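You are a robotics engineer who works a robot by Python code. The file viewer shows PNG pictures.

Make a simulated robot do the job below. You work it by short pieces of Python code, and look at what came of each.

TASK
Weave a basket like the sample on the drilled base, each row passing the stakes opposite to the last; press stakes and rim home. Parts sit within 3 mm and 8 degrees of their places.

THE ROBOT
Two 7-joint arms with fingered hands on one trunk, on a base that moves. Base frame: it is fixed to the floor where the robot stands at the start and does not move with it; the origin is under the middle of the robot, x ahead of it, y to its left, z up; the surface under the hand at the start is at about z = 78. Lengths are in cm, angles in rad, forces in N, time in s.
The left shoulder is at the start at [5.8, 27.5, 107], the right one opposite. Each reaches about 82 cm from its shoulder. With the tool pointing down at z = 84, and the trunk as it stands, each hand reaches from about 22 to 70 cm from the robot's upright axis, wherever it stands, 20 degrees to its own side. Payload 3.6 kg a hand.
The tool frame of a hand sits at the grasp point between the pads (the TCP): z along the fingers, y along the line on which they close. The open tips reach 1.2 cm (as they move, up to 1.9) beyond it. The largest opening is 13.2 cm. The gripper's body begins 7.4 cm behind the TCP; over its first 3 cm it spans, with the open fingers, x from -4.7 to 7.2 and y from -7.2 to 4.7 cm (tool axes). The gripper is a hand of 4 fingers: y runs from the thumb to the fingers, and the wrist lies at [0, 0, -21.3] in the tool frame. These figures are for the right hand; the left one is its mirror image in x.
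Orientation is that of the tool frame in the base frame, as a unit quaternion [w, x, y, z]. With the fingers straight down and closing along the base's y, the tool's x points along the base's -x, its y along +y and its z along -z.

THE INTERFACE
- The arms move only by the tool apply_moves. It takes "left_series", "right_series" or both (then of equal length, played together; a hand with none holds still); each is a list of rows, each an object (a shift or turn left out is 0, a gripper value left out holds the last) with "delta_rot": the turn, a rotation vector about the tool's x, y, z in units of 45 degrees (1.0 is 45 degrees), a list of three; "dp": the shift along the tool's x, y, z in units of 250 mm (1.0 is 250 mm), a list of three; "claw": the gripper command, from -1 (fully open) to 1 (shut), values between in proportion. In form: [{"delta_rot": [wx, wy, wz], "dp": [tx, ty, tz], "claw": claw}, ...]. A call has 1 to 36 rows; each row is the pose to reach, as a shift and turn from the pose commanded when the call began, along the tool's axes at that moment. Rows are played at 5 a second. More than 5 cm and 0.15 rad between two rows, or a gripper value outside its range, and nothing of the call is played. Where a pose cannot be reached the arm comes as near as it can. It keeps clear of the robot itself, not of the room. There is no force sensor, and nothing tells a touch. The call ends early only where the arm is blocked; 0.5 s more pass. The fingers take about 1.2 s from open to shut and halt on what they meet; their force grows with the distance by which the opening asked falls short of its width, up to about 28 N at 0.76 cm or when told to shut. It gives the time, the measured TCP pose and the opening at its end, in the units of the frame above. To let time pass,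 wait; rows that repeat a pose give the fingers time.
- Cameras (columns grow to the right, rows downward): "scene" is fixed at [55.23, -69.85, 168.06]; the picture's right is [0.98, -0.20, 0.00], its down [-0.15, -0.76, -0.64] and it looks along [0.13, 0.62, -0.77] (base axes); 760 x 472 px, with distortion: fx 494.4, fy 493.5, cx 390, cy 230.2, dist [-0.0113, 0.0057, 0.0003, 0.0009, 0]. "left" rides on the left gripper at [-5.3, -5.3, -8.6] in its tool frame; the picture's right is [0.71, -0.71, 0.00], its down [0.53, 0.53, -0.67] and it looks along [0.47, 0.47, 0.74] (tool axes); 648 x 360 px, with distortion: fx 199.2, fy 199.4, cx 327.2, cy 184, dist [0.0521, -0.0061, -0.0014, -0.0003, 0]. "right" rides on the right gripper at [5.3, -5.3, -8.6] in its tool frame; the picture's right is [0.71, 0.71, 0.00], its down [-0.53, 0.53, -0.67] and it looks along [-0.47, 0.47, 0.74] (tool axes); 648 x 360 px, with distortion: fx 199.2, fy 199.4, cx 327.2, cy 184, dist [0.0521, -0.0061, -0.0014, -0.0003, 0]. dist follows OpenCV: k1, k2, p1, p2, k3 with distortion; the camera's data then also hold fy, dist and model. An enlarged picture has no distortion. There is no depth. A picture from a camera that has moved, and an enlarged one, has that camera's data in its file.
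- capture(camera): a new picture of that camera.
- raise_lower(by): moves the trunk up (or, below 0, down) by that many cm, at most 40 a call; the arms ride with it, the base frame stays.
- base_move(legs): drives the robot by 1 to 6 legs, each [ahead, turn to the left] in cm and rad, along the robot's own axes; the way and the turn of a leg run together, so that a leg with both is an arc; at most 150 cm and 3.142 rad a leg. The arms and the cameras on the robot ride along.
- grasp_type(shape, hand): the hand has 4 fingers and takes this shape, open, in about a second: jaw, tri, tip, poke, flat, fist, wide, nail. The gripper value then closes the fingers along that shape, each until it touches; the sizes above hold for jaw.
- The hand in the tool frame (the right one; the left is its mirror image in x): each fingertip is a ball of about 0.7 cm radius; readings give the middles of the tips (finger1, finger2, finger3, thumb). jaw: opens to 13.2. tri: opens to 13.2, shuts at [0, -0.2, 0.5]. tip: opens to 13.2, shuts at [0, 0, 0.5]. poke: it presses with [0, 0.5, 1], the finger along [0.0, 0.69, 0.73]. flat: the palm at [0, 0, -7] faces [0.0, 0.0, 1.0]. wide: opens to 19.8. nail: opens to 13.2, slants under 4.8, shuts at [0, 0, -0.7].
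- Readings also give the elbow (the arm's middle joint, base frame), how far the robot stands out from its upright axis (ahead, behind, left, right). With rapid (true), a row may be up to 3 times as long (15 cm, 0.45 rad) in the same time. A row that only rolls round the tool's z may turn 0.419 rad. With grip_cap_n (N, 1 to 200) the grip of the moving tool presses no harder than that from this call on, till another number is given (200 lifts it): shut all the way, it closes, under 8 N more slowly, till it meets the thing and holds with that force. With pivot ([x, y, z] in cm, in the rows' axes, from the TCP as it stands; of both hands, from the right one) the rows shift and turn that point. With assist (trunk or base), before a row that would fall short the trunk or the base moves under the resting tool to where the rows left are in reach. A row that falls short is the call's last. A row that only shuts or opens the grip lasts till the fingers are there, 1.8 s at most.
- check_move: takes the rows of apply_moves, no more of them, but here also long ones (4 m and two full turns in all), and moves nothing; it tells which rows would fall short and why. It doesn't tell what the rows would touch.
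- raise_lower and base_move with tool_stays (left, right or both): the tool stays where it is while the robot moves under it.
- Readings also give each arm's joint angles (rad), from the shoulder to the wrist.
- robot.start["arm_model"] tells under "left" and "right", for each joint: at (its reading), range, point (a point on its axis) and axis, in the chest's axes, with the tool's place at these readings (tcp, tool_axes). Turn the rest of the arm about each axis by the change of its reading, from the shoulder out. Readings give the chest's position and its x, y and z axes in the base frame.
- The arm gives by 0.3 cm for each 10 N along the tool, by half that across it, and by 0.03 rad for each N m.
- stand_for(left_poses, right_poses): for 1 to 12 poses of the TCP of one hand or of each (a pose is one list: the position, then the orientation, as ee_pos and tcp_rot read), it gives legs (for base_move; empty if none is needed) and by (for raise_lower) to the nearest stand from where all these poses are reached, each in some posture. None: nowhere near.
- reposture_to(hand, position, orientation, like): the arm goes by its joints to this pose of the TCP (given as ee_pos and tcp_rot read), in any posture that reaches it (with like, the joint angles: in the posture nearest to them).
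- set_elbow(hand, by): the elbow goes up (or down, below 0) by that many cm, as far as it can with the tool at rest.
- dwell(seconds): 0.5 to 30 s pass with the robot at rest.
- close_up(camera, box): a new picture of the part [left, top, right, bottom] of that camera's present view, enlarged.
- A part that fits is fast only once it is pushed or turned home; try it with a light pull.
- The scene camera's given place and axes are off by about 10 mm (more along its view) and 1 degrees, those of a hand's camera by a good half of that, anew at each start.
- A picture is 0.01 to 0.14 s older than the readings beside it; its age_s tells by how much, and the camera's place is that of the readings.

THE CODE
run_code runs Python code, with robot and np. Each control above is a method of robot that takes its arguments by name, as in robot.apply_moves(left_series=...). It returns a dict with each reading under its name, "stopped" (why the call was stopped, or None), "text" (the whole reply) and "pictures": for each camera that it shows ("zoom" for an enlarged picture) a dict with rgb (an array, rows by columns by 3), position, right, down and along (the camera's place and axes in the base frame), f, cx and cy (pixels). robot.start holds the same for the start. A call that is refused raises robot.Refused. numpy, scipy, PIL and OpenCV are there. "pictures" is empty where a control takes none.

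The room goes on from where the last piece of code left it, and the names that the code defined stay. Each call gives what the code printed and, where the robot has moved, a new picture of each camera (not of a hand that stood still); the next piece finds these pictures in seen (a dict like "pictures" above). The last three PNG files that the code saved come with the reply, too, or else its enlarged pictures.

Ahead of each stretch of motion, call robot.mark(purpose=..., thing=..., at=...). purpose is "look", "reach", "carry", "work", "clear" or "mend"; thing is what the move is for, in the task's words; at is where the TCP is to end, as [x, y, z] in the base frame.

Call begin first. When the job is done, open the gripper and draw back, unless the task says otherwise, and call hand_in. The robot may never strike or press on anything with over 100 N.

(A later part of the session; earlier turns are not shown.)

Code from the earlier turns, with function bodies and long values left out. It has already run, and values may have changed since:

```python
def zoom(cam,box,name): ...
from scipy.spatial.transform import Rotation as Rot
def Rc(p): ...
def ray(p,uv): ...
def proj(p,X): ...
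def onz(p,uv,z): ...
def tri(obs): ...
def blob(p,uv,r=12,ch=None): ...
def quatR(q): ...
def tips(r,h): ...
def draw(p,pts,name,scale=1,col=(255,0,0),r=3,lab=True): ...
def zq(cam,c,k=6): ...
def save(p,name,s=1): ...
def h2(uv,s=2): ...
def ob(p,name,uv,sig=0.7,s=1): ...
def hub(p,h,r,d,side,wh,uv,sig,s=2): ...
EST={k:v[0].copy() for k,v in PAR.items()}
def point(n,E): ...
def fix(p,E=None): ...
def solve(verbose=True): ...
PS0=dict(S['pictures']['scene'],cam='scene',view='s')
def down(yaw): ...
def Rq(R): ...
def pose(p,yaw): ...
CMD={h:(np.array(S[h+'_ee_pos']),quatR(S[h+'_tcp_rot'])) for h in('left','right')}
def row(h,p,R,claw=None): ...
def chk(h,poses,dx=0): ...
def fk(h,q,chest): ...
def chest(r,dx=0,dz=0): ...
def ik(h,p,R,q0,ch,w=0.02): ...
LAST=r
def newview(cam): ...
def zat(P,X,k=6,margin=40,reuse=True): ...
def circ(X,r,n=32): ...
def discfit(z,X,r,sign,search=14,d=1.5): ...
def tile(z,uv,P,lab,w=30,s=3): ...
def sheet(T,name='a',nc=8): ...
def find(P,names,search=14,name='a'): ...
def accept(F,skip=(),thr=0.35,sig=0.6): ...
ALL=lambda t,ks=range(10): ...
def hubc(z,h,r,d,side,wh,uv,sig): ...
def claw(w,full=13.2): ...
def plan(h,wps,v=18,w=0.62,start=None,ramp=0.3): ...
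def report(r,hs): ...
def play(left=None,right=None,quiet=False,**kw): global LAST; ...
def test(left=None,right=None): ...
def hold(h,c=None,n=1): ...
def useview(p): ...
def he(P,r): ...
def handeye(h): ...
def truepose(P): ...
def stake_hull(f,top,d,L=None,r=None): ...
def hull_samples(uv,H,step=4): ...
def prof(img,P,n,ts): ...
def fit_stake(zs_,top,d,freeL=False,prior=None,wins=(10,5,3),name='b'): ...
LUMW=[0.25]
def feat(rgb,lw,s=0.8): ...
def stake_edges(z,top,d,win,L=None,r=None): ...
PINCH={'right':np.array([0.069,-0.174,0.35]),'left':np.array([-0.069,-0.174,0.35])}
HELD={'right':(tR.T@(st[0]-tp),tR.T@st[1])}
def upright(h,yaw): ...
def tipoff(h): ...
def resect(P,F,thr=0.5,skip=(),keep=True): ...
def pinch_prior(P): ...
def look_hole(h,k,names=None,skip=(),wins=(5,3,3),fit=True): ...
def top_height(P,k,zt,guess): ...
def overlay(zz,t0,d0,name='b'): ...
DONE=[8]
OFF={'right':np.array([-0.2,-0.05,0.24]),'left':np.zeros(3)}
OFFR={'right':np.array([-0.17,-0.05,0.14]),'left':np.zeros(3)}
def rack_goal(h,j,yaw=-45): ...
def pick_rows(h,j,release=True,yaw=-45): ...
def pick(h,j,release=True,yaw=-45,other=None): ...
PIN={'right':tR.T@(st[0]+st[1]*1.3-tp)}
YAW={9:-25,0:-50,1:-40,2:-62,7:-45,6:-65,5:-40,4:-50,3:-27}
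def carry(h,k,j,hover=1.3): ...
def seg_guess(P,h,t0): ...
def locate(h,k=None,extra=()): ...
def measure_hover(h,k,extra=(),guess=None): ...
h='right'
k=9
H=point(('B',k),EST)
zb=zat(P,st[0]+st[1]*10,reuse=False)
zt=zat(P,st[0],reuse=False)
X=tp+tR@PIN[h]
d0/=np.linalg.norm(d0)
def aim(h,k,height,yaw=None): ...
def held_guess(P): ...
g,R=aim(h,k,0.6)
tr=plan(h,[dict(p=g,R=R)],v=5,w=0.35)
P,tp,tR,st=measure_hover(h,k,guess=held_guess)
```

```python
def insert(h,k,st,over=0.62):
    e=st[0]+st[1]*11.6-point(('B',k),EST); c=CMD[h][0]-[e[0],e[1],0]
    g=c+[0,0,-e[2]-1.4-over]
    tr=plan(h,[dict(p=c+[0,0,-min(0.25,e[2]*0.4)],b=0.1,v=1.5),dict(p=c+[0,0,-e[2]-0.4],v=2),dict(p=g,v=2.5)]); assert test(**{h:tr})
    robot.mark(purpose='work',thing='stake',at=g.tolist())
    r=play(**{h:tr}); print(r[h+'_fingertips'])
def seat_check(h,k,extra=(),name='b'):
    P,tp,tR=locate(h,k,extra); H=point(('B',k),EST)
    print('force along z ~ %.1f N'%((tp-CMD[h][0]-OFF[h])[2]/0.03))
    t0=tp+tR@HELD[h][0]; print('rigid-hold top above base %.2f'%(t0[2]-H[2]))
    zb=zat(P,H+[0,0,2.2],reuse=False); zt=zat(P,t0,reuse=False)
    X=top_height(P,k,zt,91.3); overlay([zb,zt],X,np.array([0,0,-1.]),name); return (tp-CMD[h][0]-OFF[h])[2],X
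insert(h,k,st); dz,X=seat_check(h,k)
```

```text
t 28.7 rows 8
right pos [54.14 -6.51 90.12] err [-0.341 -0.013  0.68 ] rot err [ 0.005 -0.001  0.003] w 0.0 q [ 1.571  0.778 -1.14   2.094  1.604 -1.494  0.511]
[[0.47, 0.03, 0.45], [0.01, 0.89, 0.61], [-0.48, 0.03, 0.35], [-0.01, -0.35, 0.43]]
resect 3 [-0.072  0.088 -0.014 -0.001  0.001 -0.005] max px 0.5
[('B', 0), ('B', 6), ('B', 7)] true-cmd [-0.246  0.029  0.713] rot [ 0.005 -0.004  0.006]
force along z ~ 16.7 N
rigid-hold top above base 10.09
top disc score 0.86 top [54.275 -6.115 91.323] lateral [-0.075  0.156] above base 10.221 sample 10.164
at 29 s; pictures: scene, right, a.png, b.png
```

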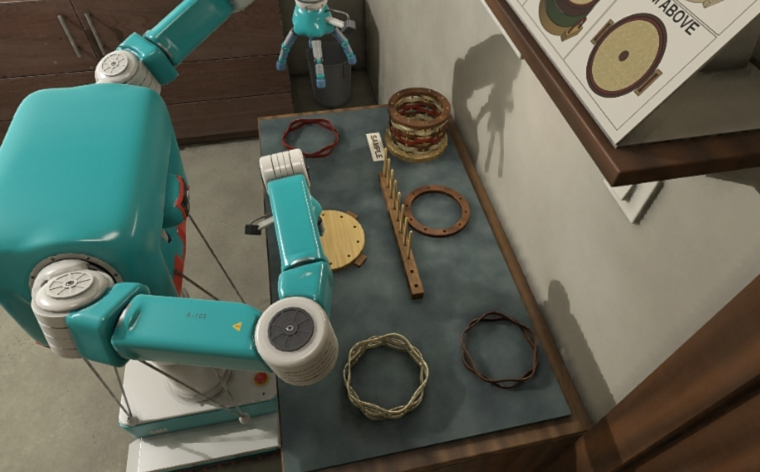

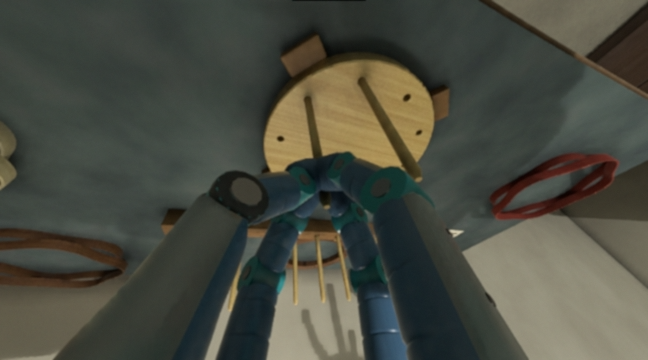

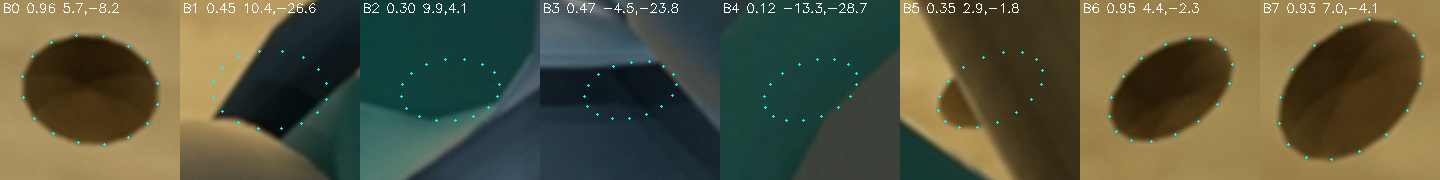

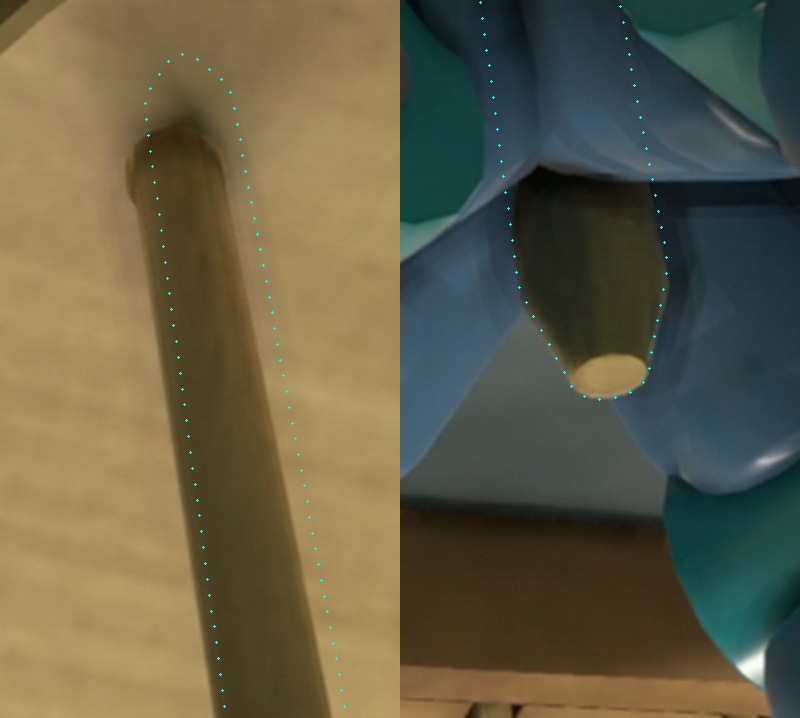

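```python
def pull(h,k,dz,X,extra=()):
    lat=(point(('B',k),EST)-X)[:2]*0.5
    g=CMD[h][0]+np.r_[np.clip(lat,-.1,.1),dz+0.27]
    robot.mark(purpose='work',thing='stake',at=g.tolist())
    play(**{h:plan(h,[dict(p=g)],v=2.5)}); return seat_check(h,k,extra)
dz2,X2=pull(h,k,dz,X)
```

```text
t 30.0 rows 4
right pos [54.39 -6.67 90.26] err [-0.129 -0.095  0.048] rot err [0.002 0.002 0.002] w 0.0 q [ 1.576  0.78  -1.136  2.089  1.616 -1.501  0.506]
resect 3 [ 0.064 -0.079 -0.006  0.001  0.002 -0.003] max px 0.4
[('B', 0), ('B', 6), ('B', 7)] true-cmd [-0.184 -0.076  0.061] rot [0.    0.003 0.005]
force along z ~ -5.0 N
rigid-hold top above base 10.20
top disc score 0.84 top [54.379 -6.33  91.359] lateral [ 0.029 -0.06 ] above base 10.257 sample 10.164
at 30 s; pictures: scene, a.png, b.png
```

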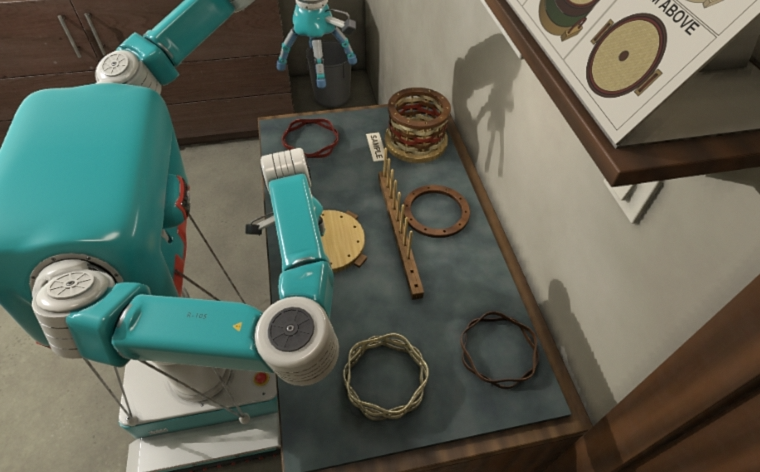

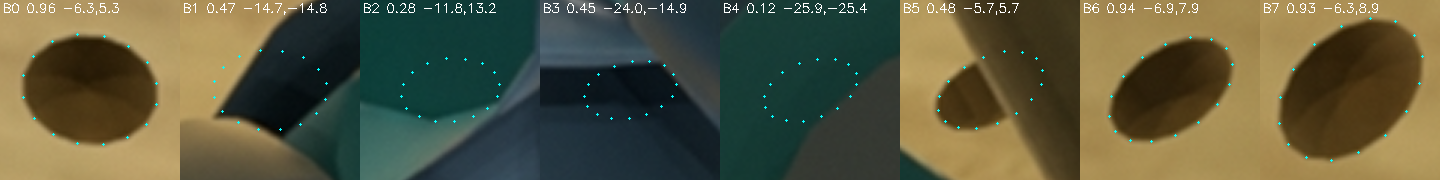

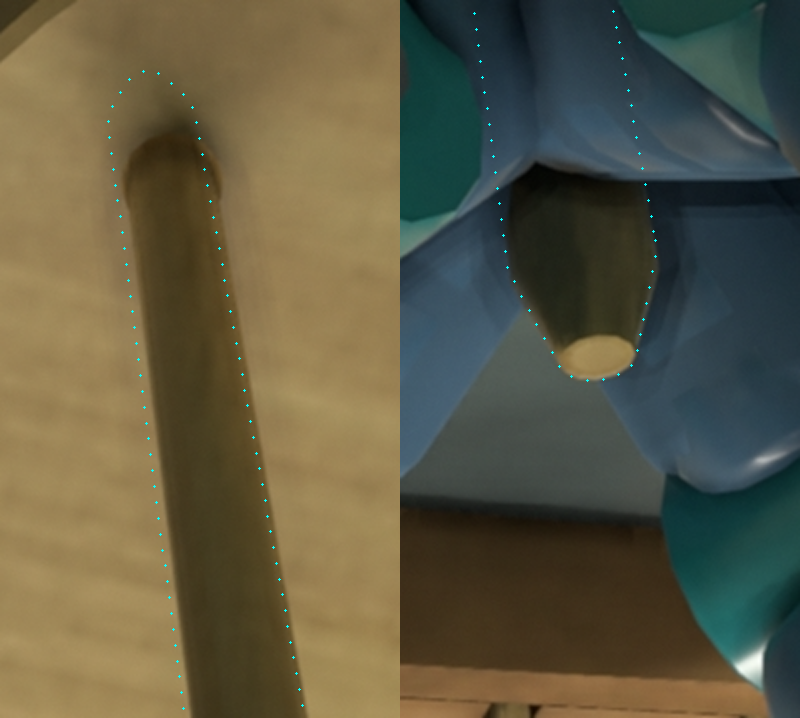

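```python
DONE=[8,9]; CAP=200; PINCH['right']=np.array([0.05,0.05,0.35])
def measure_rack(h,j,lift=0,scene=True,names=None,name='b',wins=(14,6,3)):
    P=newview(h); F=find(P,names or ALL('T',[i for i in range(10) if i not in TAKEN and i!=j])+ALL('M'),search=28)
    F=[f for f in F if f[3]>0.45 and np.abs(f[4]).max()<27.5]
    tp,tR=resect(P,F,thr=0.4,keep=False); print([f[1] for f in F],'true-cmd',tp-CMD[h][0],'rot',Rot.from_matrix(tR@CMD[h][1].T).as_rotvec())
    return P,tp,tR
def tips_pinch(h):
    t=np.array(LAST[h+'_fingertips']); return np.array([(t[0,0]+t[2,0])/2+(0.085 if h=='right' else 0),(t[1,1]+t[3,1])/2+0.03,0.35])
def scene_zoom(X,k=6):
    z=zq('scene',proj(fix(PS0),X)[0],k); z['view']='s'; return z
TAKEN=[0,1]
r=pick('right',2)
P,tp,tR=measure_rack('right',2); print(tips_pinch('right'))
z=zq('right',(320,150),3); zs=scene_zoom(point(('T',2),EST)-[0,0,3]); save(np.hstack([z['rgb'],zs['rgb'][57:416]]),'c')
```

```text
t 35.1 rows 12
right pos [75.   -9.56 89.99] err [-0.154  0.119  0.004] rot err [ 0.     0.006 -0.   ] w 0.0 q [ 1.669  0.483 -1.227  0.993  1.602 -1.656  0.065]
[[0.79, 0.0, 0.58], [0.02, 0.84, 0.54], [-0.72, -0.09, 0.44], [0.01, -0.53, 0.52]]
resect 3 [-0.028  0.08  -0.023  0.    -0.    -0.001] max px 0.3
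[('T', 4), ('T', 5), ('M', 9)] true-cmd [-0.128 -0.025  0.14 ] rot [-0.002  0.006  0.   ]
[0.12  0.185 0.35 ]
at 35 s; pictures: scene, right, a.png, c.png
```

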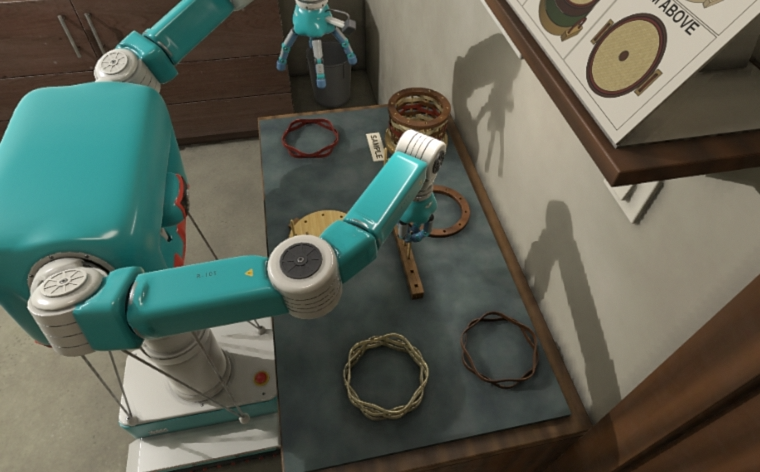

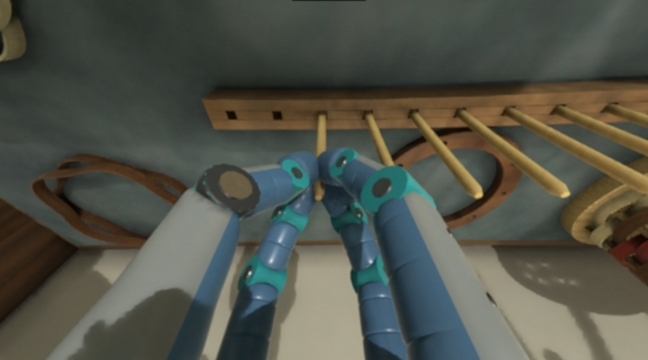

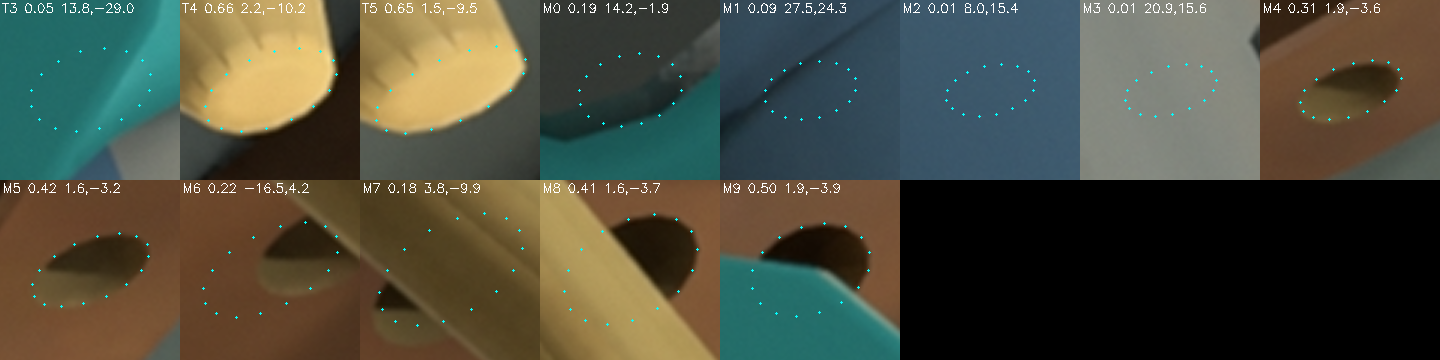

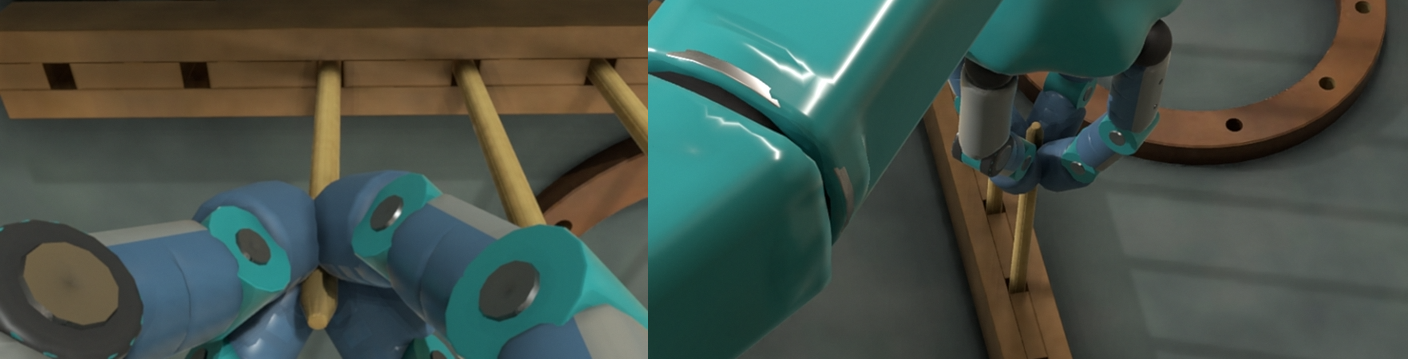

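```python
def lift(h,dz=3.5):
    c=CMD[h][0]; g=c+[0,0,dz]
    robot.mark(purpose='carry',thing='stake',at=g.tolist())
    r=play(**{h:plan(h,[dict(p=c+[0,0,0.5],v=1.5),dict(p=g,v=8)])}); print(r[h+'_fingertips'])
def seg_guess(P,h,t0=None,rng=.24):
    tp,tR=truepose(P); X=tp+tR@PIN[h]; z=zat(P,X+tR@[0,0,7.0],k=3,reuse=False); f=fix(z)
    Fe=feat(z['rgb'],LUMW[0],0.9); best=[]; lat=Rc(f)[:,0]; fw=np.cross([0,0,1],lat)
    for a in np.arange(-rng,rng,.004):
        d=np.array([0,0,-1.])+a*lat; d/=np.linalg.norm(d)
        s=np.linspace(4,8.5,25)[:,None]; sc=0
        for sg in(-1,1):
            Pp=proj(f,X+d*s+sg*0.3*lat); A=prof(Fe,Pp,np.tile([[1.,0]],(25,1)),np.array([-2.,2])); sc+=np.sqrt(np.median(np.linalg.norm(A[:,0]-A[:,1],axis=1)))
        best.append((sc,a))
    a=max(best)[1]; out=[]
    for b in np.arange(-rng,rng,.004):
      for da in np.arange(-.024,.025,.004):
        d=np.array([0,0,-1.])+(a+da)*lat+b*fw; d/=np.linalg.norm(d)
        uv,Hh=stake_hull(f,X-d*1.3,d); Q,n=hull_samples(uv,Hh,1.5); y0=Q[:,1].min(); m=Q[:,1]<y0+6; m2=(Q[:,1]<y0+60)&~m
        A=prof(Fe,Q[m],n[m],np.array([-1.2,1.2])); B=prof(Fe,Q[m2],n[m2],np.array([-1.2,1.2]))
        out.append((np.percentile(np.sqrt(np.linalg.norm(A[:,0]-A[:,1],axis=1)),35)+1.5*np.mean(np.sqrt(np.linalg.norm(B[:,0]-B[:,1],axis=1))),b,a+da))
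    _,b,a=max(out); d=np.array([0,0,-1.])+a*lat+b*fw; d/=np.linalg.norm(d); print('coarse tilt %.3f %.3f'%(a,b))
    return X-d*1.3,d
def measure_lifted(h,j,use_scene=True,names=None):
    P,tp,tR=measure_rack(h,j,names=names); OFFR[h]=tp-CMD[h][0]; PIN[h]=tips_pinch(h); LUMW[0]=0.25
    t0,d0=seg_guess(P,h); X=tp+tR@PIN[h]
    zb=zat(P,t0+d0*10,reuse=False); zt=zat(P,t0,reuse=False); zz=[zb,zt]
    pr=lambda t,d:np.r_[np.cross(X-t,d)/0.02,((tR.T@(t-tp))[2]+0.94)/0.05]
    st=fit_stake(zz,t0,d0,prior=pr,wins=(14,5,3)); 
    if use_scene:
        zz.append(scene_zoom(t0+d0*5)); pr=lambda t,d:np.r_[np.cross(X-t,d)/0.1,((tR.T@(t-tp))[2]+0.94)/0.2]
        st=fit_stake(zz,st[0],st[1],prior=pr,wins=(4,3,3))
    HELD[h]=(tR.T@(st[0]-tp),tR.T@st[1]); PIN[h]=HELD[h][0]+1.3*HELD[h][1]; print('held',HELD[h],'pinch',PIN[h],'from tips',tips_pinch(h))
    return P,st
lift('right'); P,st=measure_lifted('right',2)
```

```text
t 36.8 rows 6
right pos [74.95 -9.84 93.64] err [-0.204 -0.161  0.154] rot err [-0.002  0.005 -0.   ] w 0.0 q [ 1.745  0.497 -1.243  0.965  1.663 -1.698  0.051]
[[0.5, -0.05, 0.44], [0.05, 0.88, 0.64], [-0.58, -0.06, 0.35], [-0.05, -0.29, 0.32]]
resect 6 [-0.001 -0.011 -0.159 -0.    -0.001 -0.002] max px 0.5
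[('T', 3), ('T', 4), ('T', 5), ('T', 6), ('M', 5), ('M', 9)] true-cmd [-0.15  -0.091  0.089] rot [-0.002  0.006  0.   ]
coarse tilt -0.128 0.124
stake top [75.355 -9.309 94.487] bot [ 73.954 -10.798  83.028] L 11.640 r 0.302 n [169, 73] med px 0.26
stake top [75.335 -9.308 94.505] bot [ 73.94  -10.797  83.046] L 11.640 r 0.301 n [170, 74, 140] med px 0.26
held (array([ 0.095,  0.554, -0.933]), array([-0.008, -0.169,  0.986])) pinch [0.084 0.334 0.348] from tips [0.045 0.325 0.35 ]
at 37 s; pictures: scene, right, a.png, b.png
```

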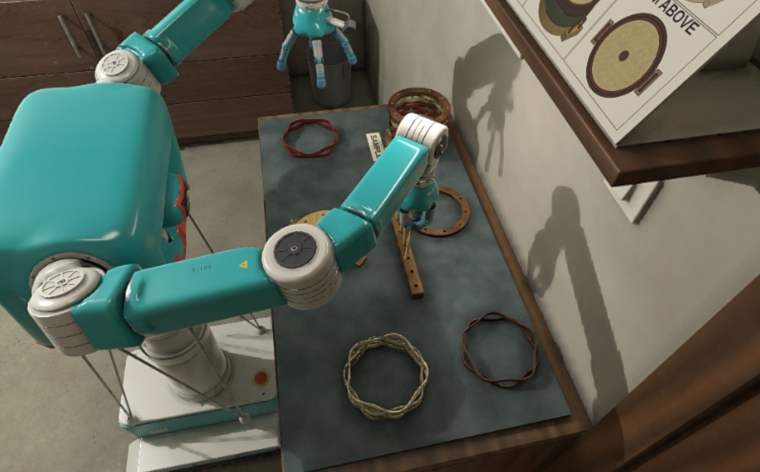

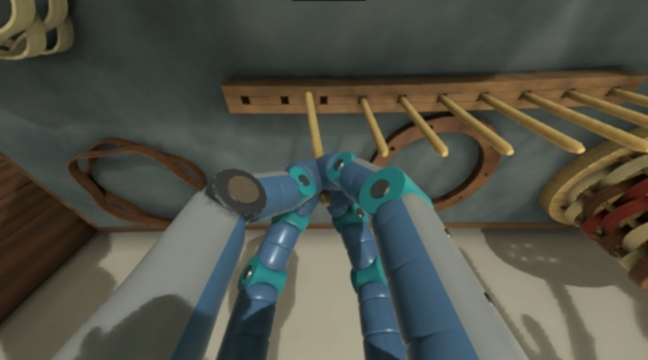

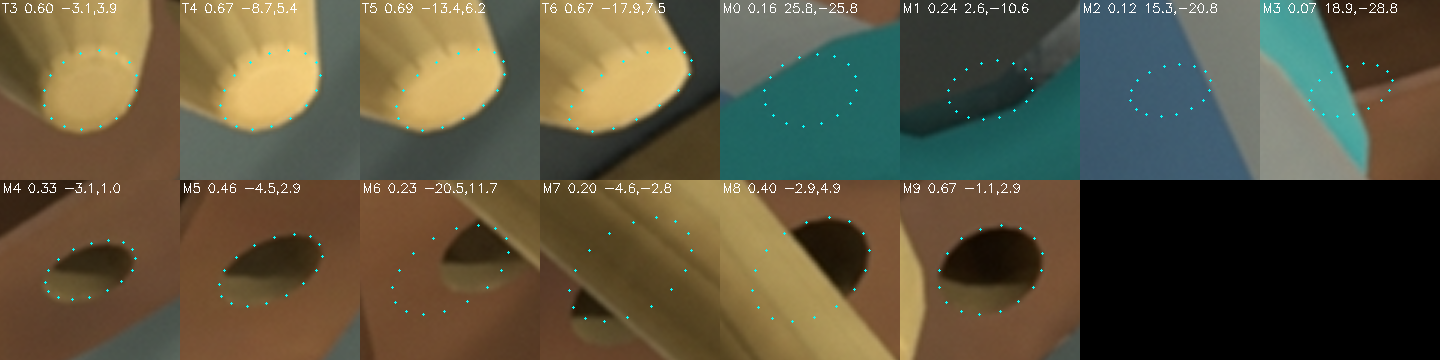

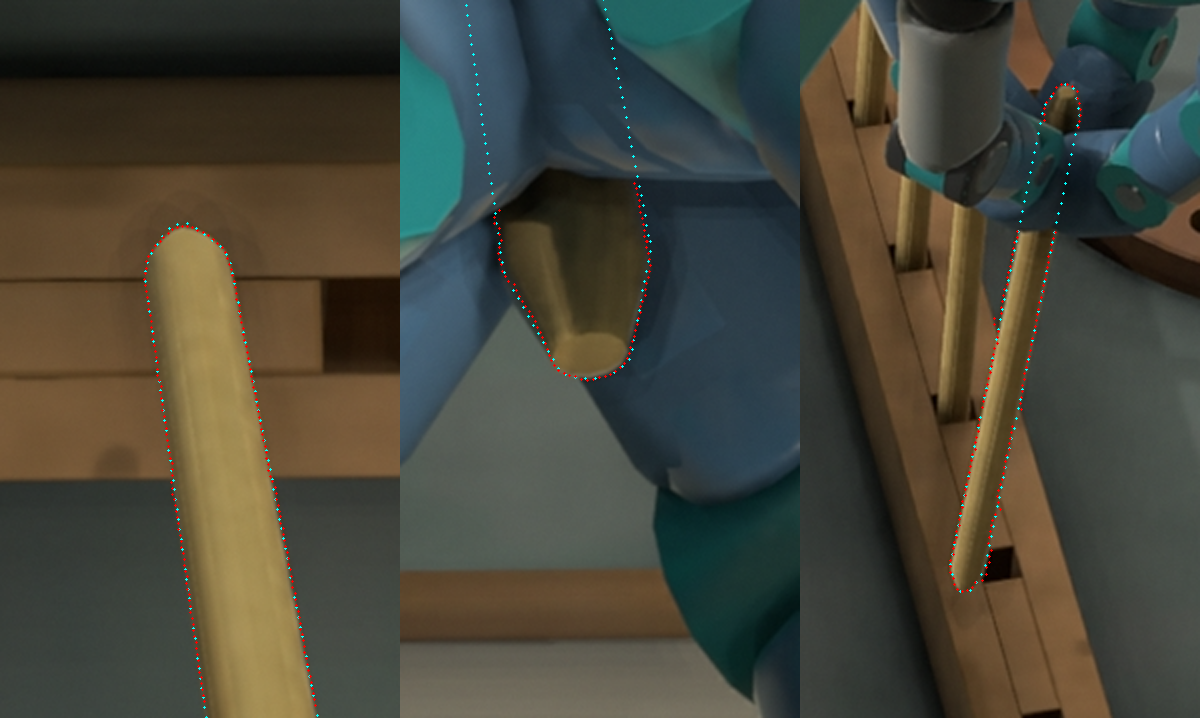

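```python
TAKEN=[0,1,2]
def carry2(h,k,lift=0,hover=0.65):
    c=CMD[h][0]; g,R=aim(h,k,hover); W=[]
    if lift: W=[dict(p=c+[0,0,0.5],v=1.5),dict(p=c+[0,0,2.6],v=8),dict(p=c+[0,0,4.2],v=12,b=1.2)]
    W+=[dict(p=g+[0,0,1.4],R=R,b=1.2,v=20),dict(p=g,v=6)]
    tr=plan(h,W); assert test(**{h:tr})
    robot.mark(purpose='carry',thing='stake',at=g.tolist())
    r=play(**{h:tr}); print(r[h+'_fingertips'])
k=0; carry2(h,k); P,tp,tR,st=measure_hover(h,k,guess=held_guess)
```

```text
t 38.7 rows 7
right pos [58.36 -7.89 92.26] err [-0.081 -0.06   0.132] rot err [0.    0.004 0.003] w 0.0 q [ 1.611  0.796 -1.147  1.979  1.609 -1.536  0.829]
[[0.5, -0.05, 0.44], [0.05, 0.88, 0.64], [-0.58, -0.06, 0.35], [0.01, -0.3, 0.39]]
resect 5 [-0.008  0.028 -0.062 -0.001  0.001 -0.003] max px 0.3
[('B', 1), ('B', 2), ('B', 3), ('B', 4), ('B', 5)] true-cmd [-0.102 -0.029  0.167] rot [-0.001  0.006  0.003]
stake top [58.582 -7.539 93.317] bot [58.512 -7.604 81.677] L 11.640 r 0.292 n [167, 70] med px 0.25
held (array([ 0.099,  0.555, -0.943]), array([-0.012, -0.172,  0.985])) tip-hole [ 0.044 -0.014  0.615] dir [-0.006 -0.006 -1.   ]
at 39 s; pictures: scene, right, a.png, b.png
```

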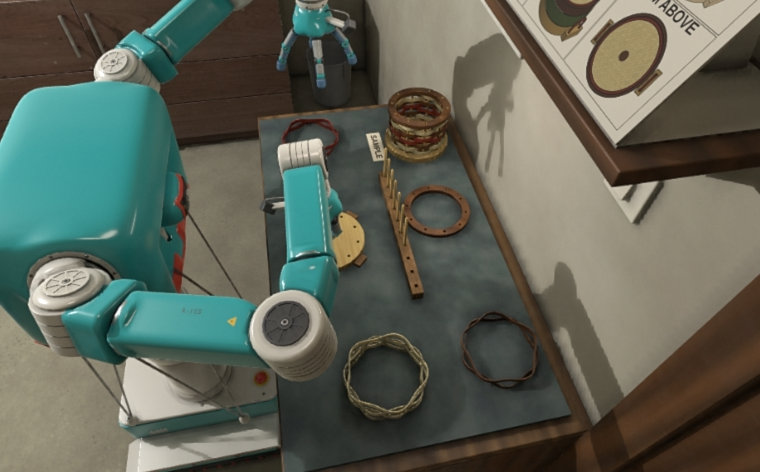

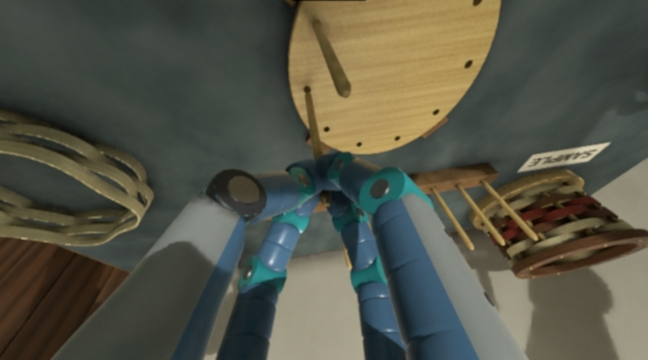

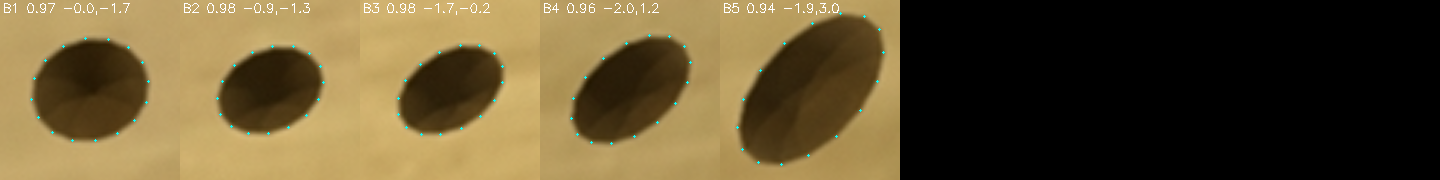

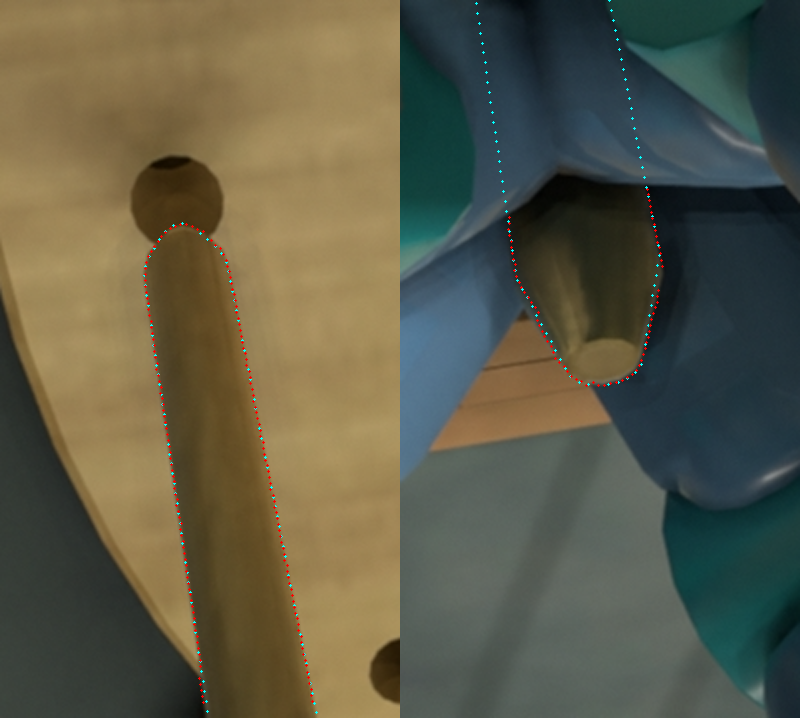

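```python
def seat(h,k,st,extra=()):
    insert(h,k,st); dz,X=seat_check(h,k,extra,name='c')
    hgt=X[2]-EST['B'][2]
    if not(abs(hgt-10.2)<0.22 and 0.3<dz<0.75): print('NOT AS EXPECTED'); return False
    dz2,X2=pull(h,k,dz,X,extra)
    ok=dz2<-0.04 and abs(X2[2]-EST['B'][2]-10.2)<0.22
    print('holds' if ok else 'CHECK'); 
    if ok: DONE.append(k)
    return ok
ok=seat(h,k,st)
```

```text
t 40.8 rows 8
right pos [58.24 -7.78 90.19] err [-0.157  0.037  0.697] rot err [ 0.002 -0.001  0.005] w 0.0 q [ 1.573  0.787 -1.171  1.997  1.557 -1.508  0.84 ]
[[0.5, -0.05, 0.44], [0.05, 0.88, 0.64], [-0.58, -0.06, 0.35], [0.01, -0.3, 0.39]]
resect 5 [-0.061  0.055 -0.082 -0.     0.    -0.002] max px 0.3
[('B', 1), ('B', 2), ('B', 3), ('B', 4), ('B', 5)] true-cmd [-0.183  0.022  0.72 ] rot [ 0.001 -0.001  0.004]
force along z ~ 18.5 N
rigid-hold top above base 10.14
top disc score 0.86 top [58.466 -7.479 91.294] lateral [-0.002  0.11 ] above base 10.192 sample 10.164
t 42.1 rows 4
right pos [58.09 -7.94 90.46] err [-0.308 -0.068  0.143] rot err [-0.001  0.007  0.003] w 0.0 q [ 1.58   0.789 -1.166  1.995  1.569 -1.517  0.84 ]
resect 6 [-0.075 -0.123 -0.063 -0.001  0.003  0.001] max px 1.2
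[('B', 1), ('B', 2), ('B', 3), ('B', 4), ('B', 5), ('B', 6)] true-cmd [-0.25  -0.062  0.063] rot [0.003 0.005 0.002]
force along z ~ -3.5 N
rigid-hold top above base 10.30
top disc score 0.85 top [58.469 -7.645 91.317] lateral [ 0.001 -0.056] above base 10.214 sample 10.164
holds
at 42 s; pictures: scene, right, c.png, a.png, b.png
```

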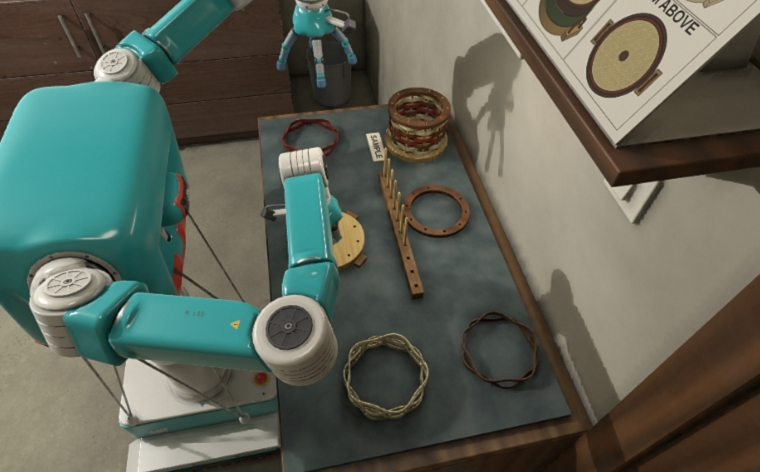

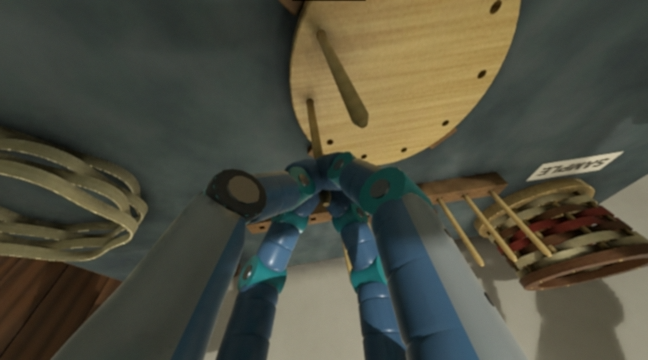

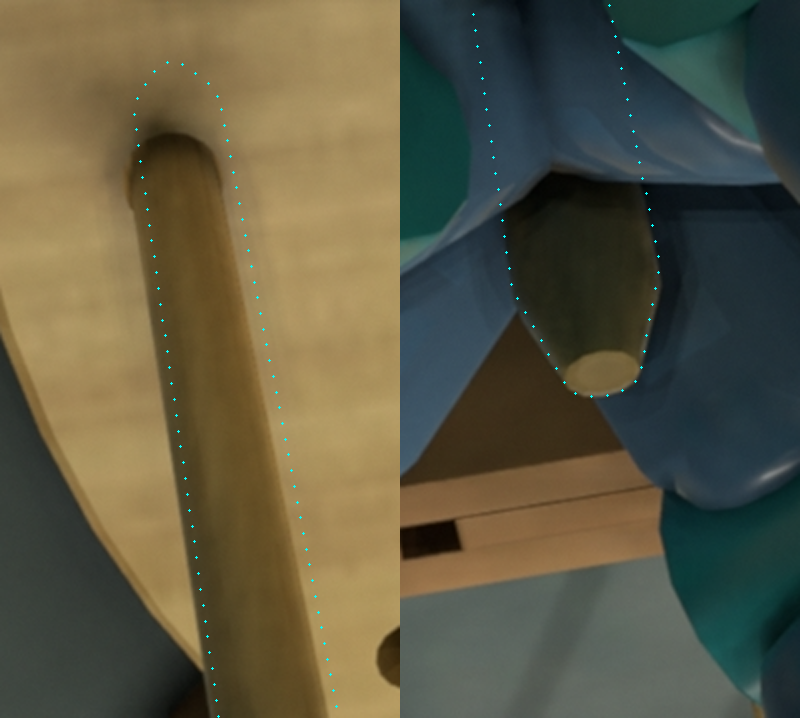

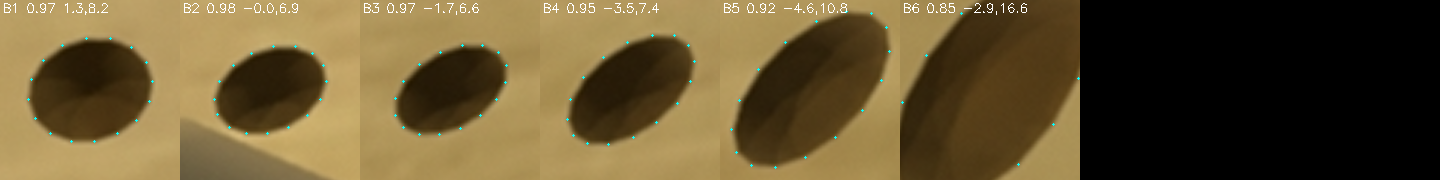

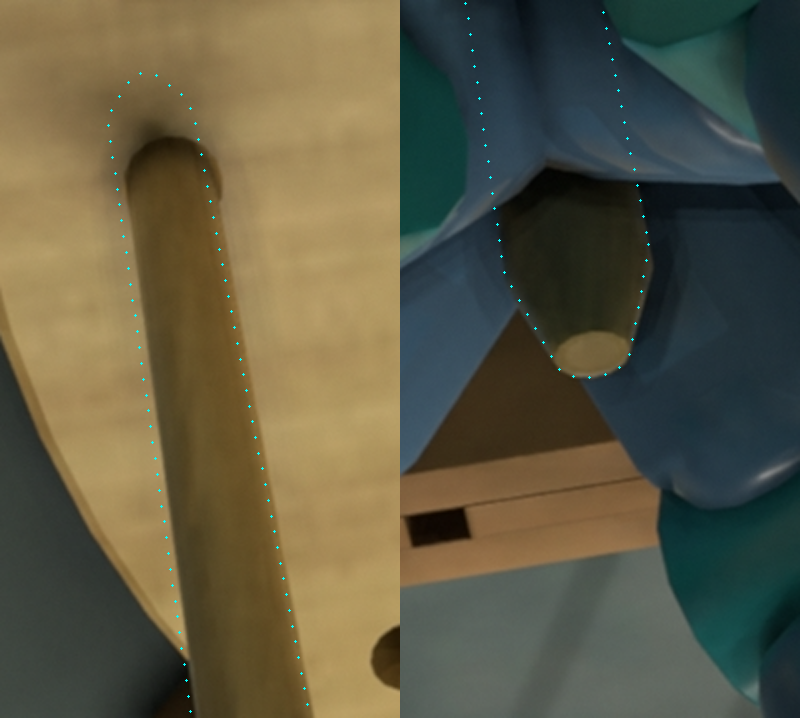

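```python
NOM={'right':(np.array([0.07,0.555,-0.945]),np.array([-0.006,-0.172,0.985]))}
def rack_goal(h,j,yaw=-45):
    HELD[h]=NOM[h]; PIN[h]=HELD[h][0]+1.3*HELD[h][1]
    T=point(('T',j),EST); R=upright(h,yaw)
    return T+[0,0,0.03]-R@(HELD[h][0]-np.array([0,0.08,0]))-OFFR[h],R
r=pick('right',3)
P,tp,tR=measure_rack('right',3); print(tips_pinch('right'))
z=zq('right',(320,150),3); zs=scene_zoom(point(('T',3),EST)-[0,0,3]); save(np.hstack([z['rgb'],zs['rgb'][57:416]]),'c')
```

```text
t 47.1 rows 11
right pos [74.84 -6.07 89.96] err [-0.073 -0.027  0.121] rot err [ 0.     0.    -0.002] w 0.2 q [ 1.644  0.538 -1.211  1.185  1.574 -1.484  0.199]
[[0.53, 0.03, 0.54], [-0.01, 0.67, 0.5], [-0.65, 0.06, 0.54], [0.02, -0.62, 0.38]]
resect 5 [ 0.059  0.074  0.019  0.001 -0.001  0.001] max px 0.6
[('T', 5), ('T', 6), ('T', 7), ('M', 7), ('M', 8)] true-cmd [-0.167 -0.07   0.141] rot [ 0.001  0.002 -0.003]
[0.025 0.055 0.35 ]
at 47 s; pictures: scene, right, a.png, c.png
```

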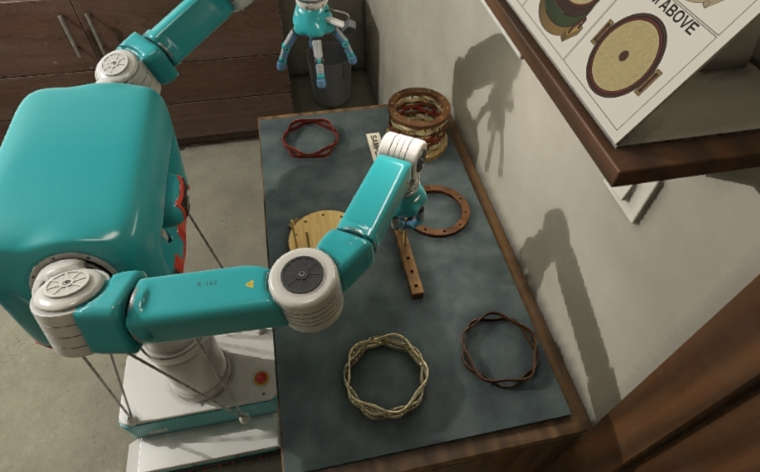

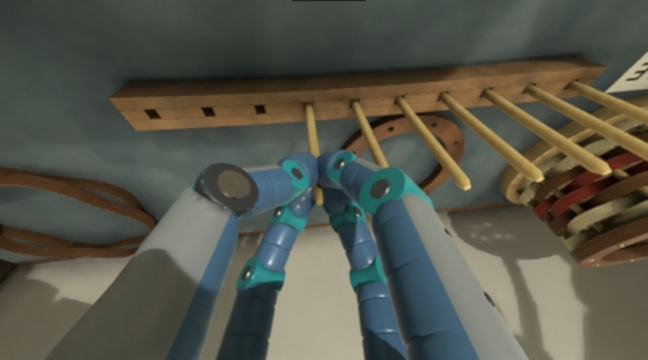

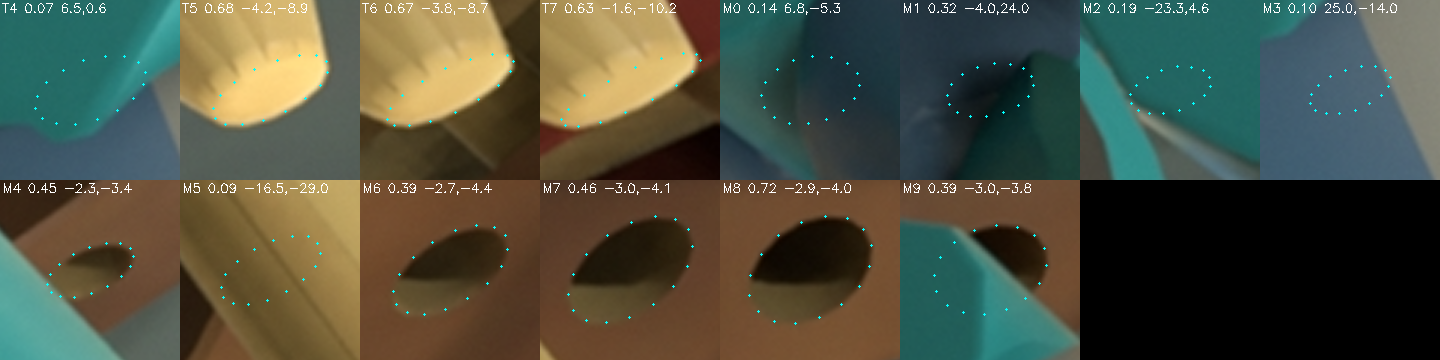

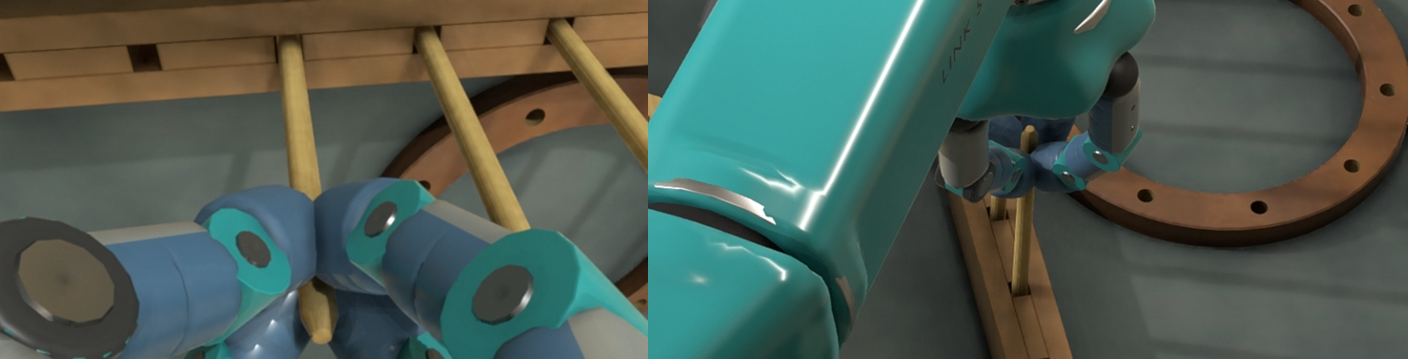

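```python
lift('right'); P,st=measure_lifted('right',3)
```

```text
t 48.8 rows 6
right pos [74.64 -6.01 93.38] err [-0.273  0.033  0.041] rot err [0.    0.    0.001] w 0.28 q [ 1.695  0.539 -1.18   1.155  1.6   -1.541  0.187]
[[0.53, 0.03, 0.54], [-0.01, 0.67, 0.5], [-0.67, -0.02, 0.44], [0.02, -0.62, 0.38]]
resect 8 [-0.095  0.044 -0.004  0.     0.    -0.   ] max px 1.5
[('T', 4), ('T', 5), ('T', 6), ('T', 7), ('T', 8), ('M', 7), ('M', 8), ('M', 9)] true-cmd [-0.131 -0.045  0.1  ] rot [ 0.001  0.001 -0.001]
coarse tilt 0.028 -0.040
stake top [74.846 -6.057 94.489] bot [75.224 -5.694 82.86 ] L 11.640 r 0.302 n [163, 81] med px 0.50
stake top [74.77  -6.061 94.542] bot [75.195 -5.697 82.915] L 11.640 r 0.301 n [164, 80, 114] med px 0.48
held (array([ 0.035,  0.2  , -1.085]), array([-0.011, -0.124,  0.992])) pinch [0.021 0.038 0.205] from tips [0.015 0.055 0.35 ]
at 49 s; pictures: scene, right, a.png, b.png
```

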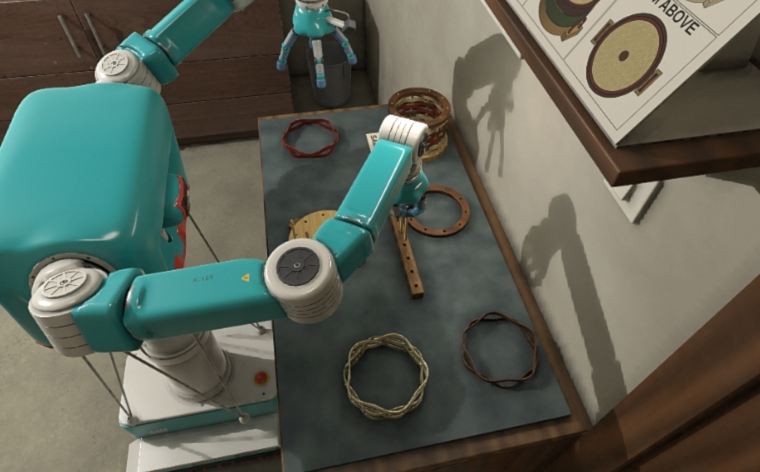

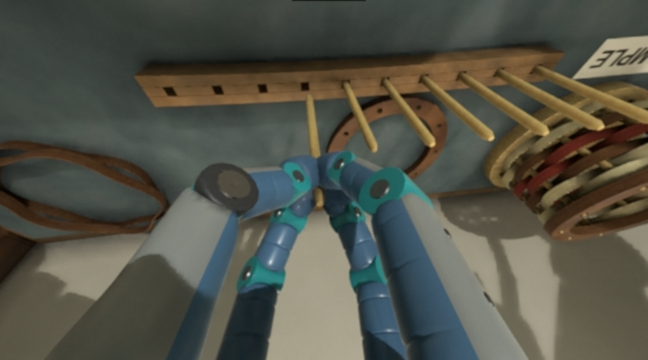

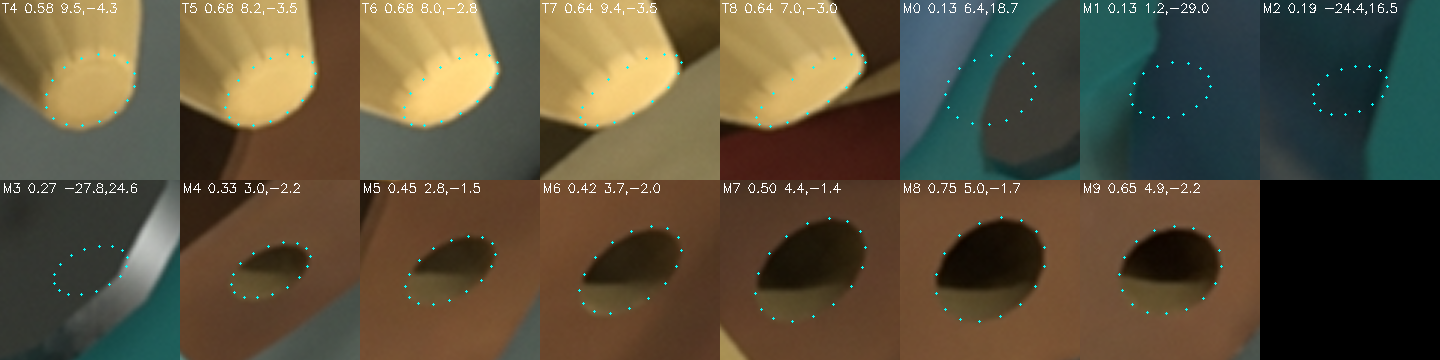

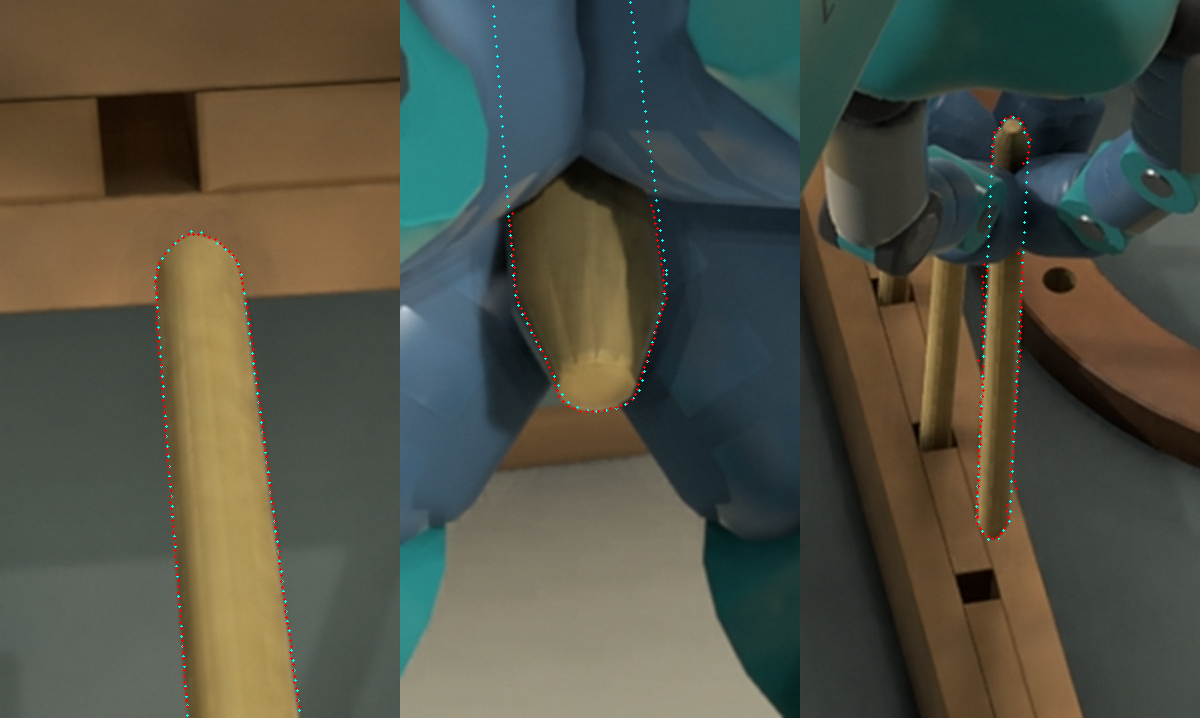

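```python
TAKEN=[0,1,2,3]
k=1; carry2(h,k); P,tp,tR,st=measure_hover(h,k,guess=held_guess)
```

```text
t 50.5 rows 6
right pos [62.36 -6.36 92.23] err [-0.294 -0.089  0.146] rot err [-0.001  0.005  0.003] w 0.26 q [ 1.656  0.71  -1.168  1.735  1.66  -1.564  0.504]
[[0.53, 0.03, 0.54], [-0.09, 0.6, 0.51], [-0.67, -0.02, 0.44], [0.02, -0.62, 0.38]]
resect 4 [ 0.021  0.012 -0.021 -0.     0.001 -0.002] max px 0.3
[('B', 2), ('B', 3), ('B', 4), ('B', 5)] true-cmd [-0.226 -0.027  0.217] rot [-0.001  0.005  0.004]
stake top [62.463 -6.244 93.389] bot [62.436 -6.209 81.749] L 11.640 r 0.293 n [166, 81] med px 0.46
held (array([ 0.022,  0.195, -1.072]), array([-0.01 , -0.12 ,  0.993])) tip-hole [-0.138  0.027  0.686] dir [-0.002  0.003 -1.   ]
at 50 s; pictures: scene, right, a.png, b.png
```

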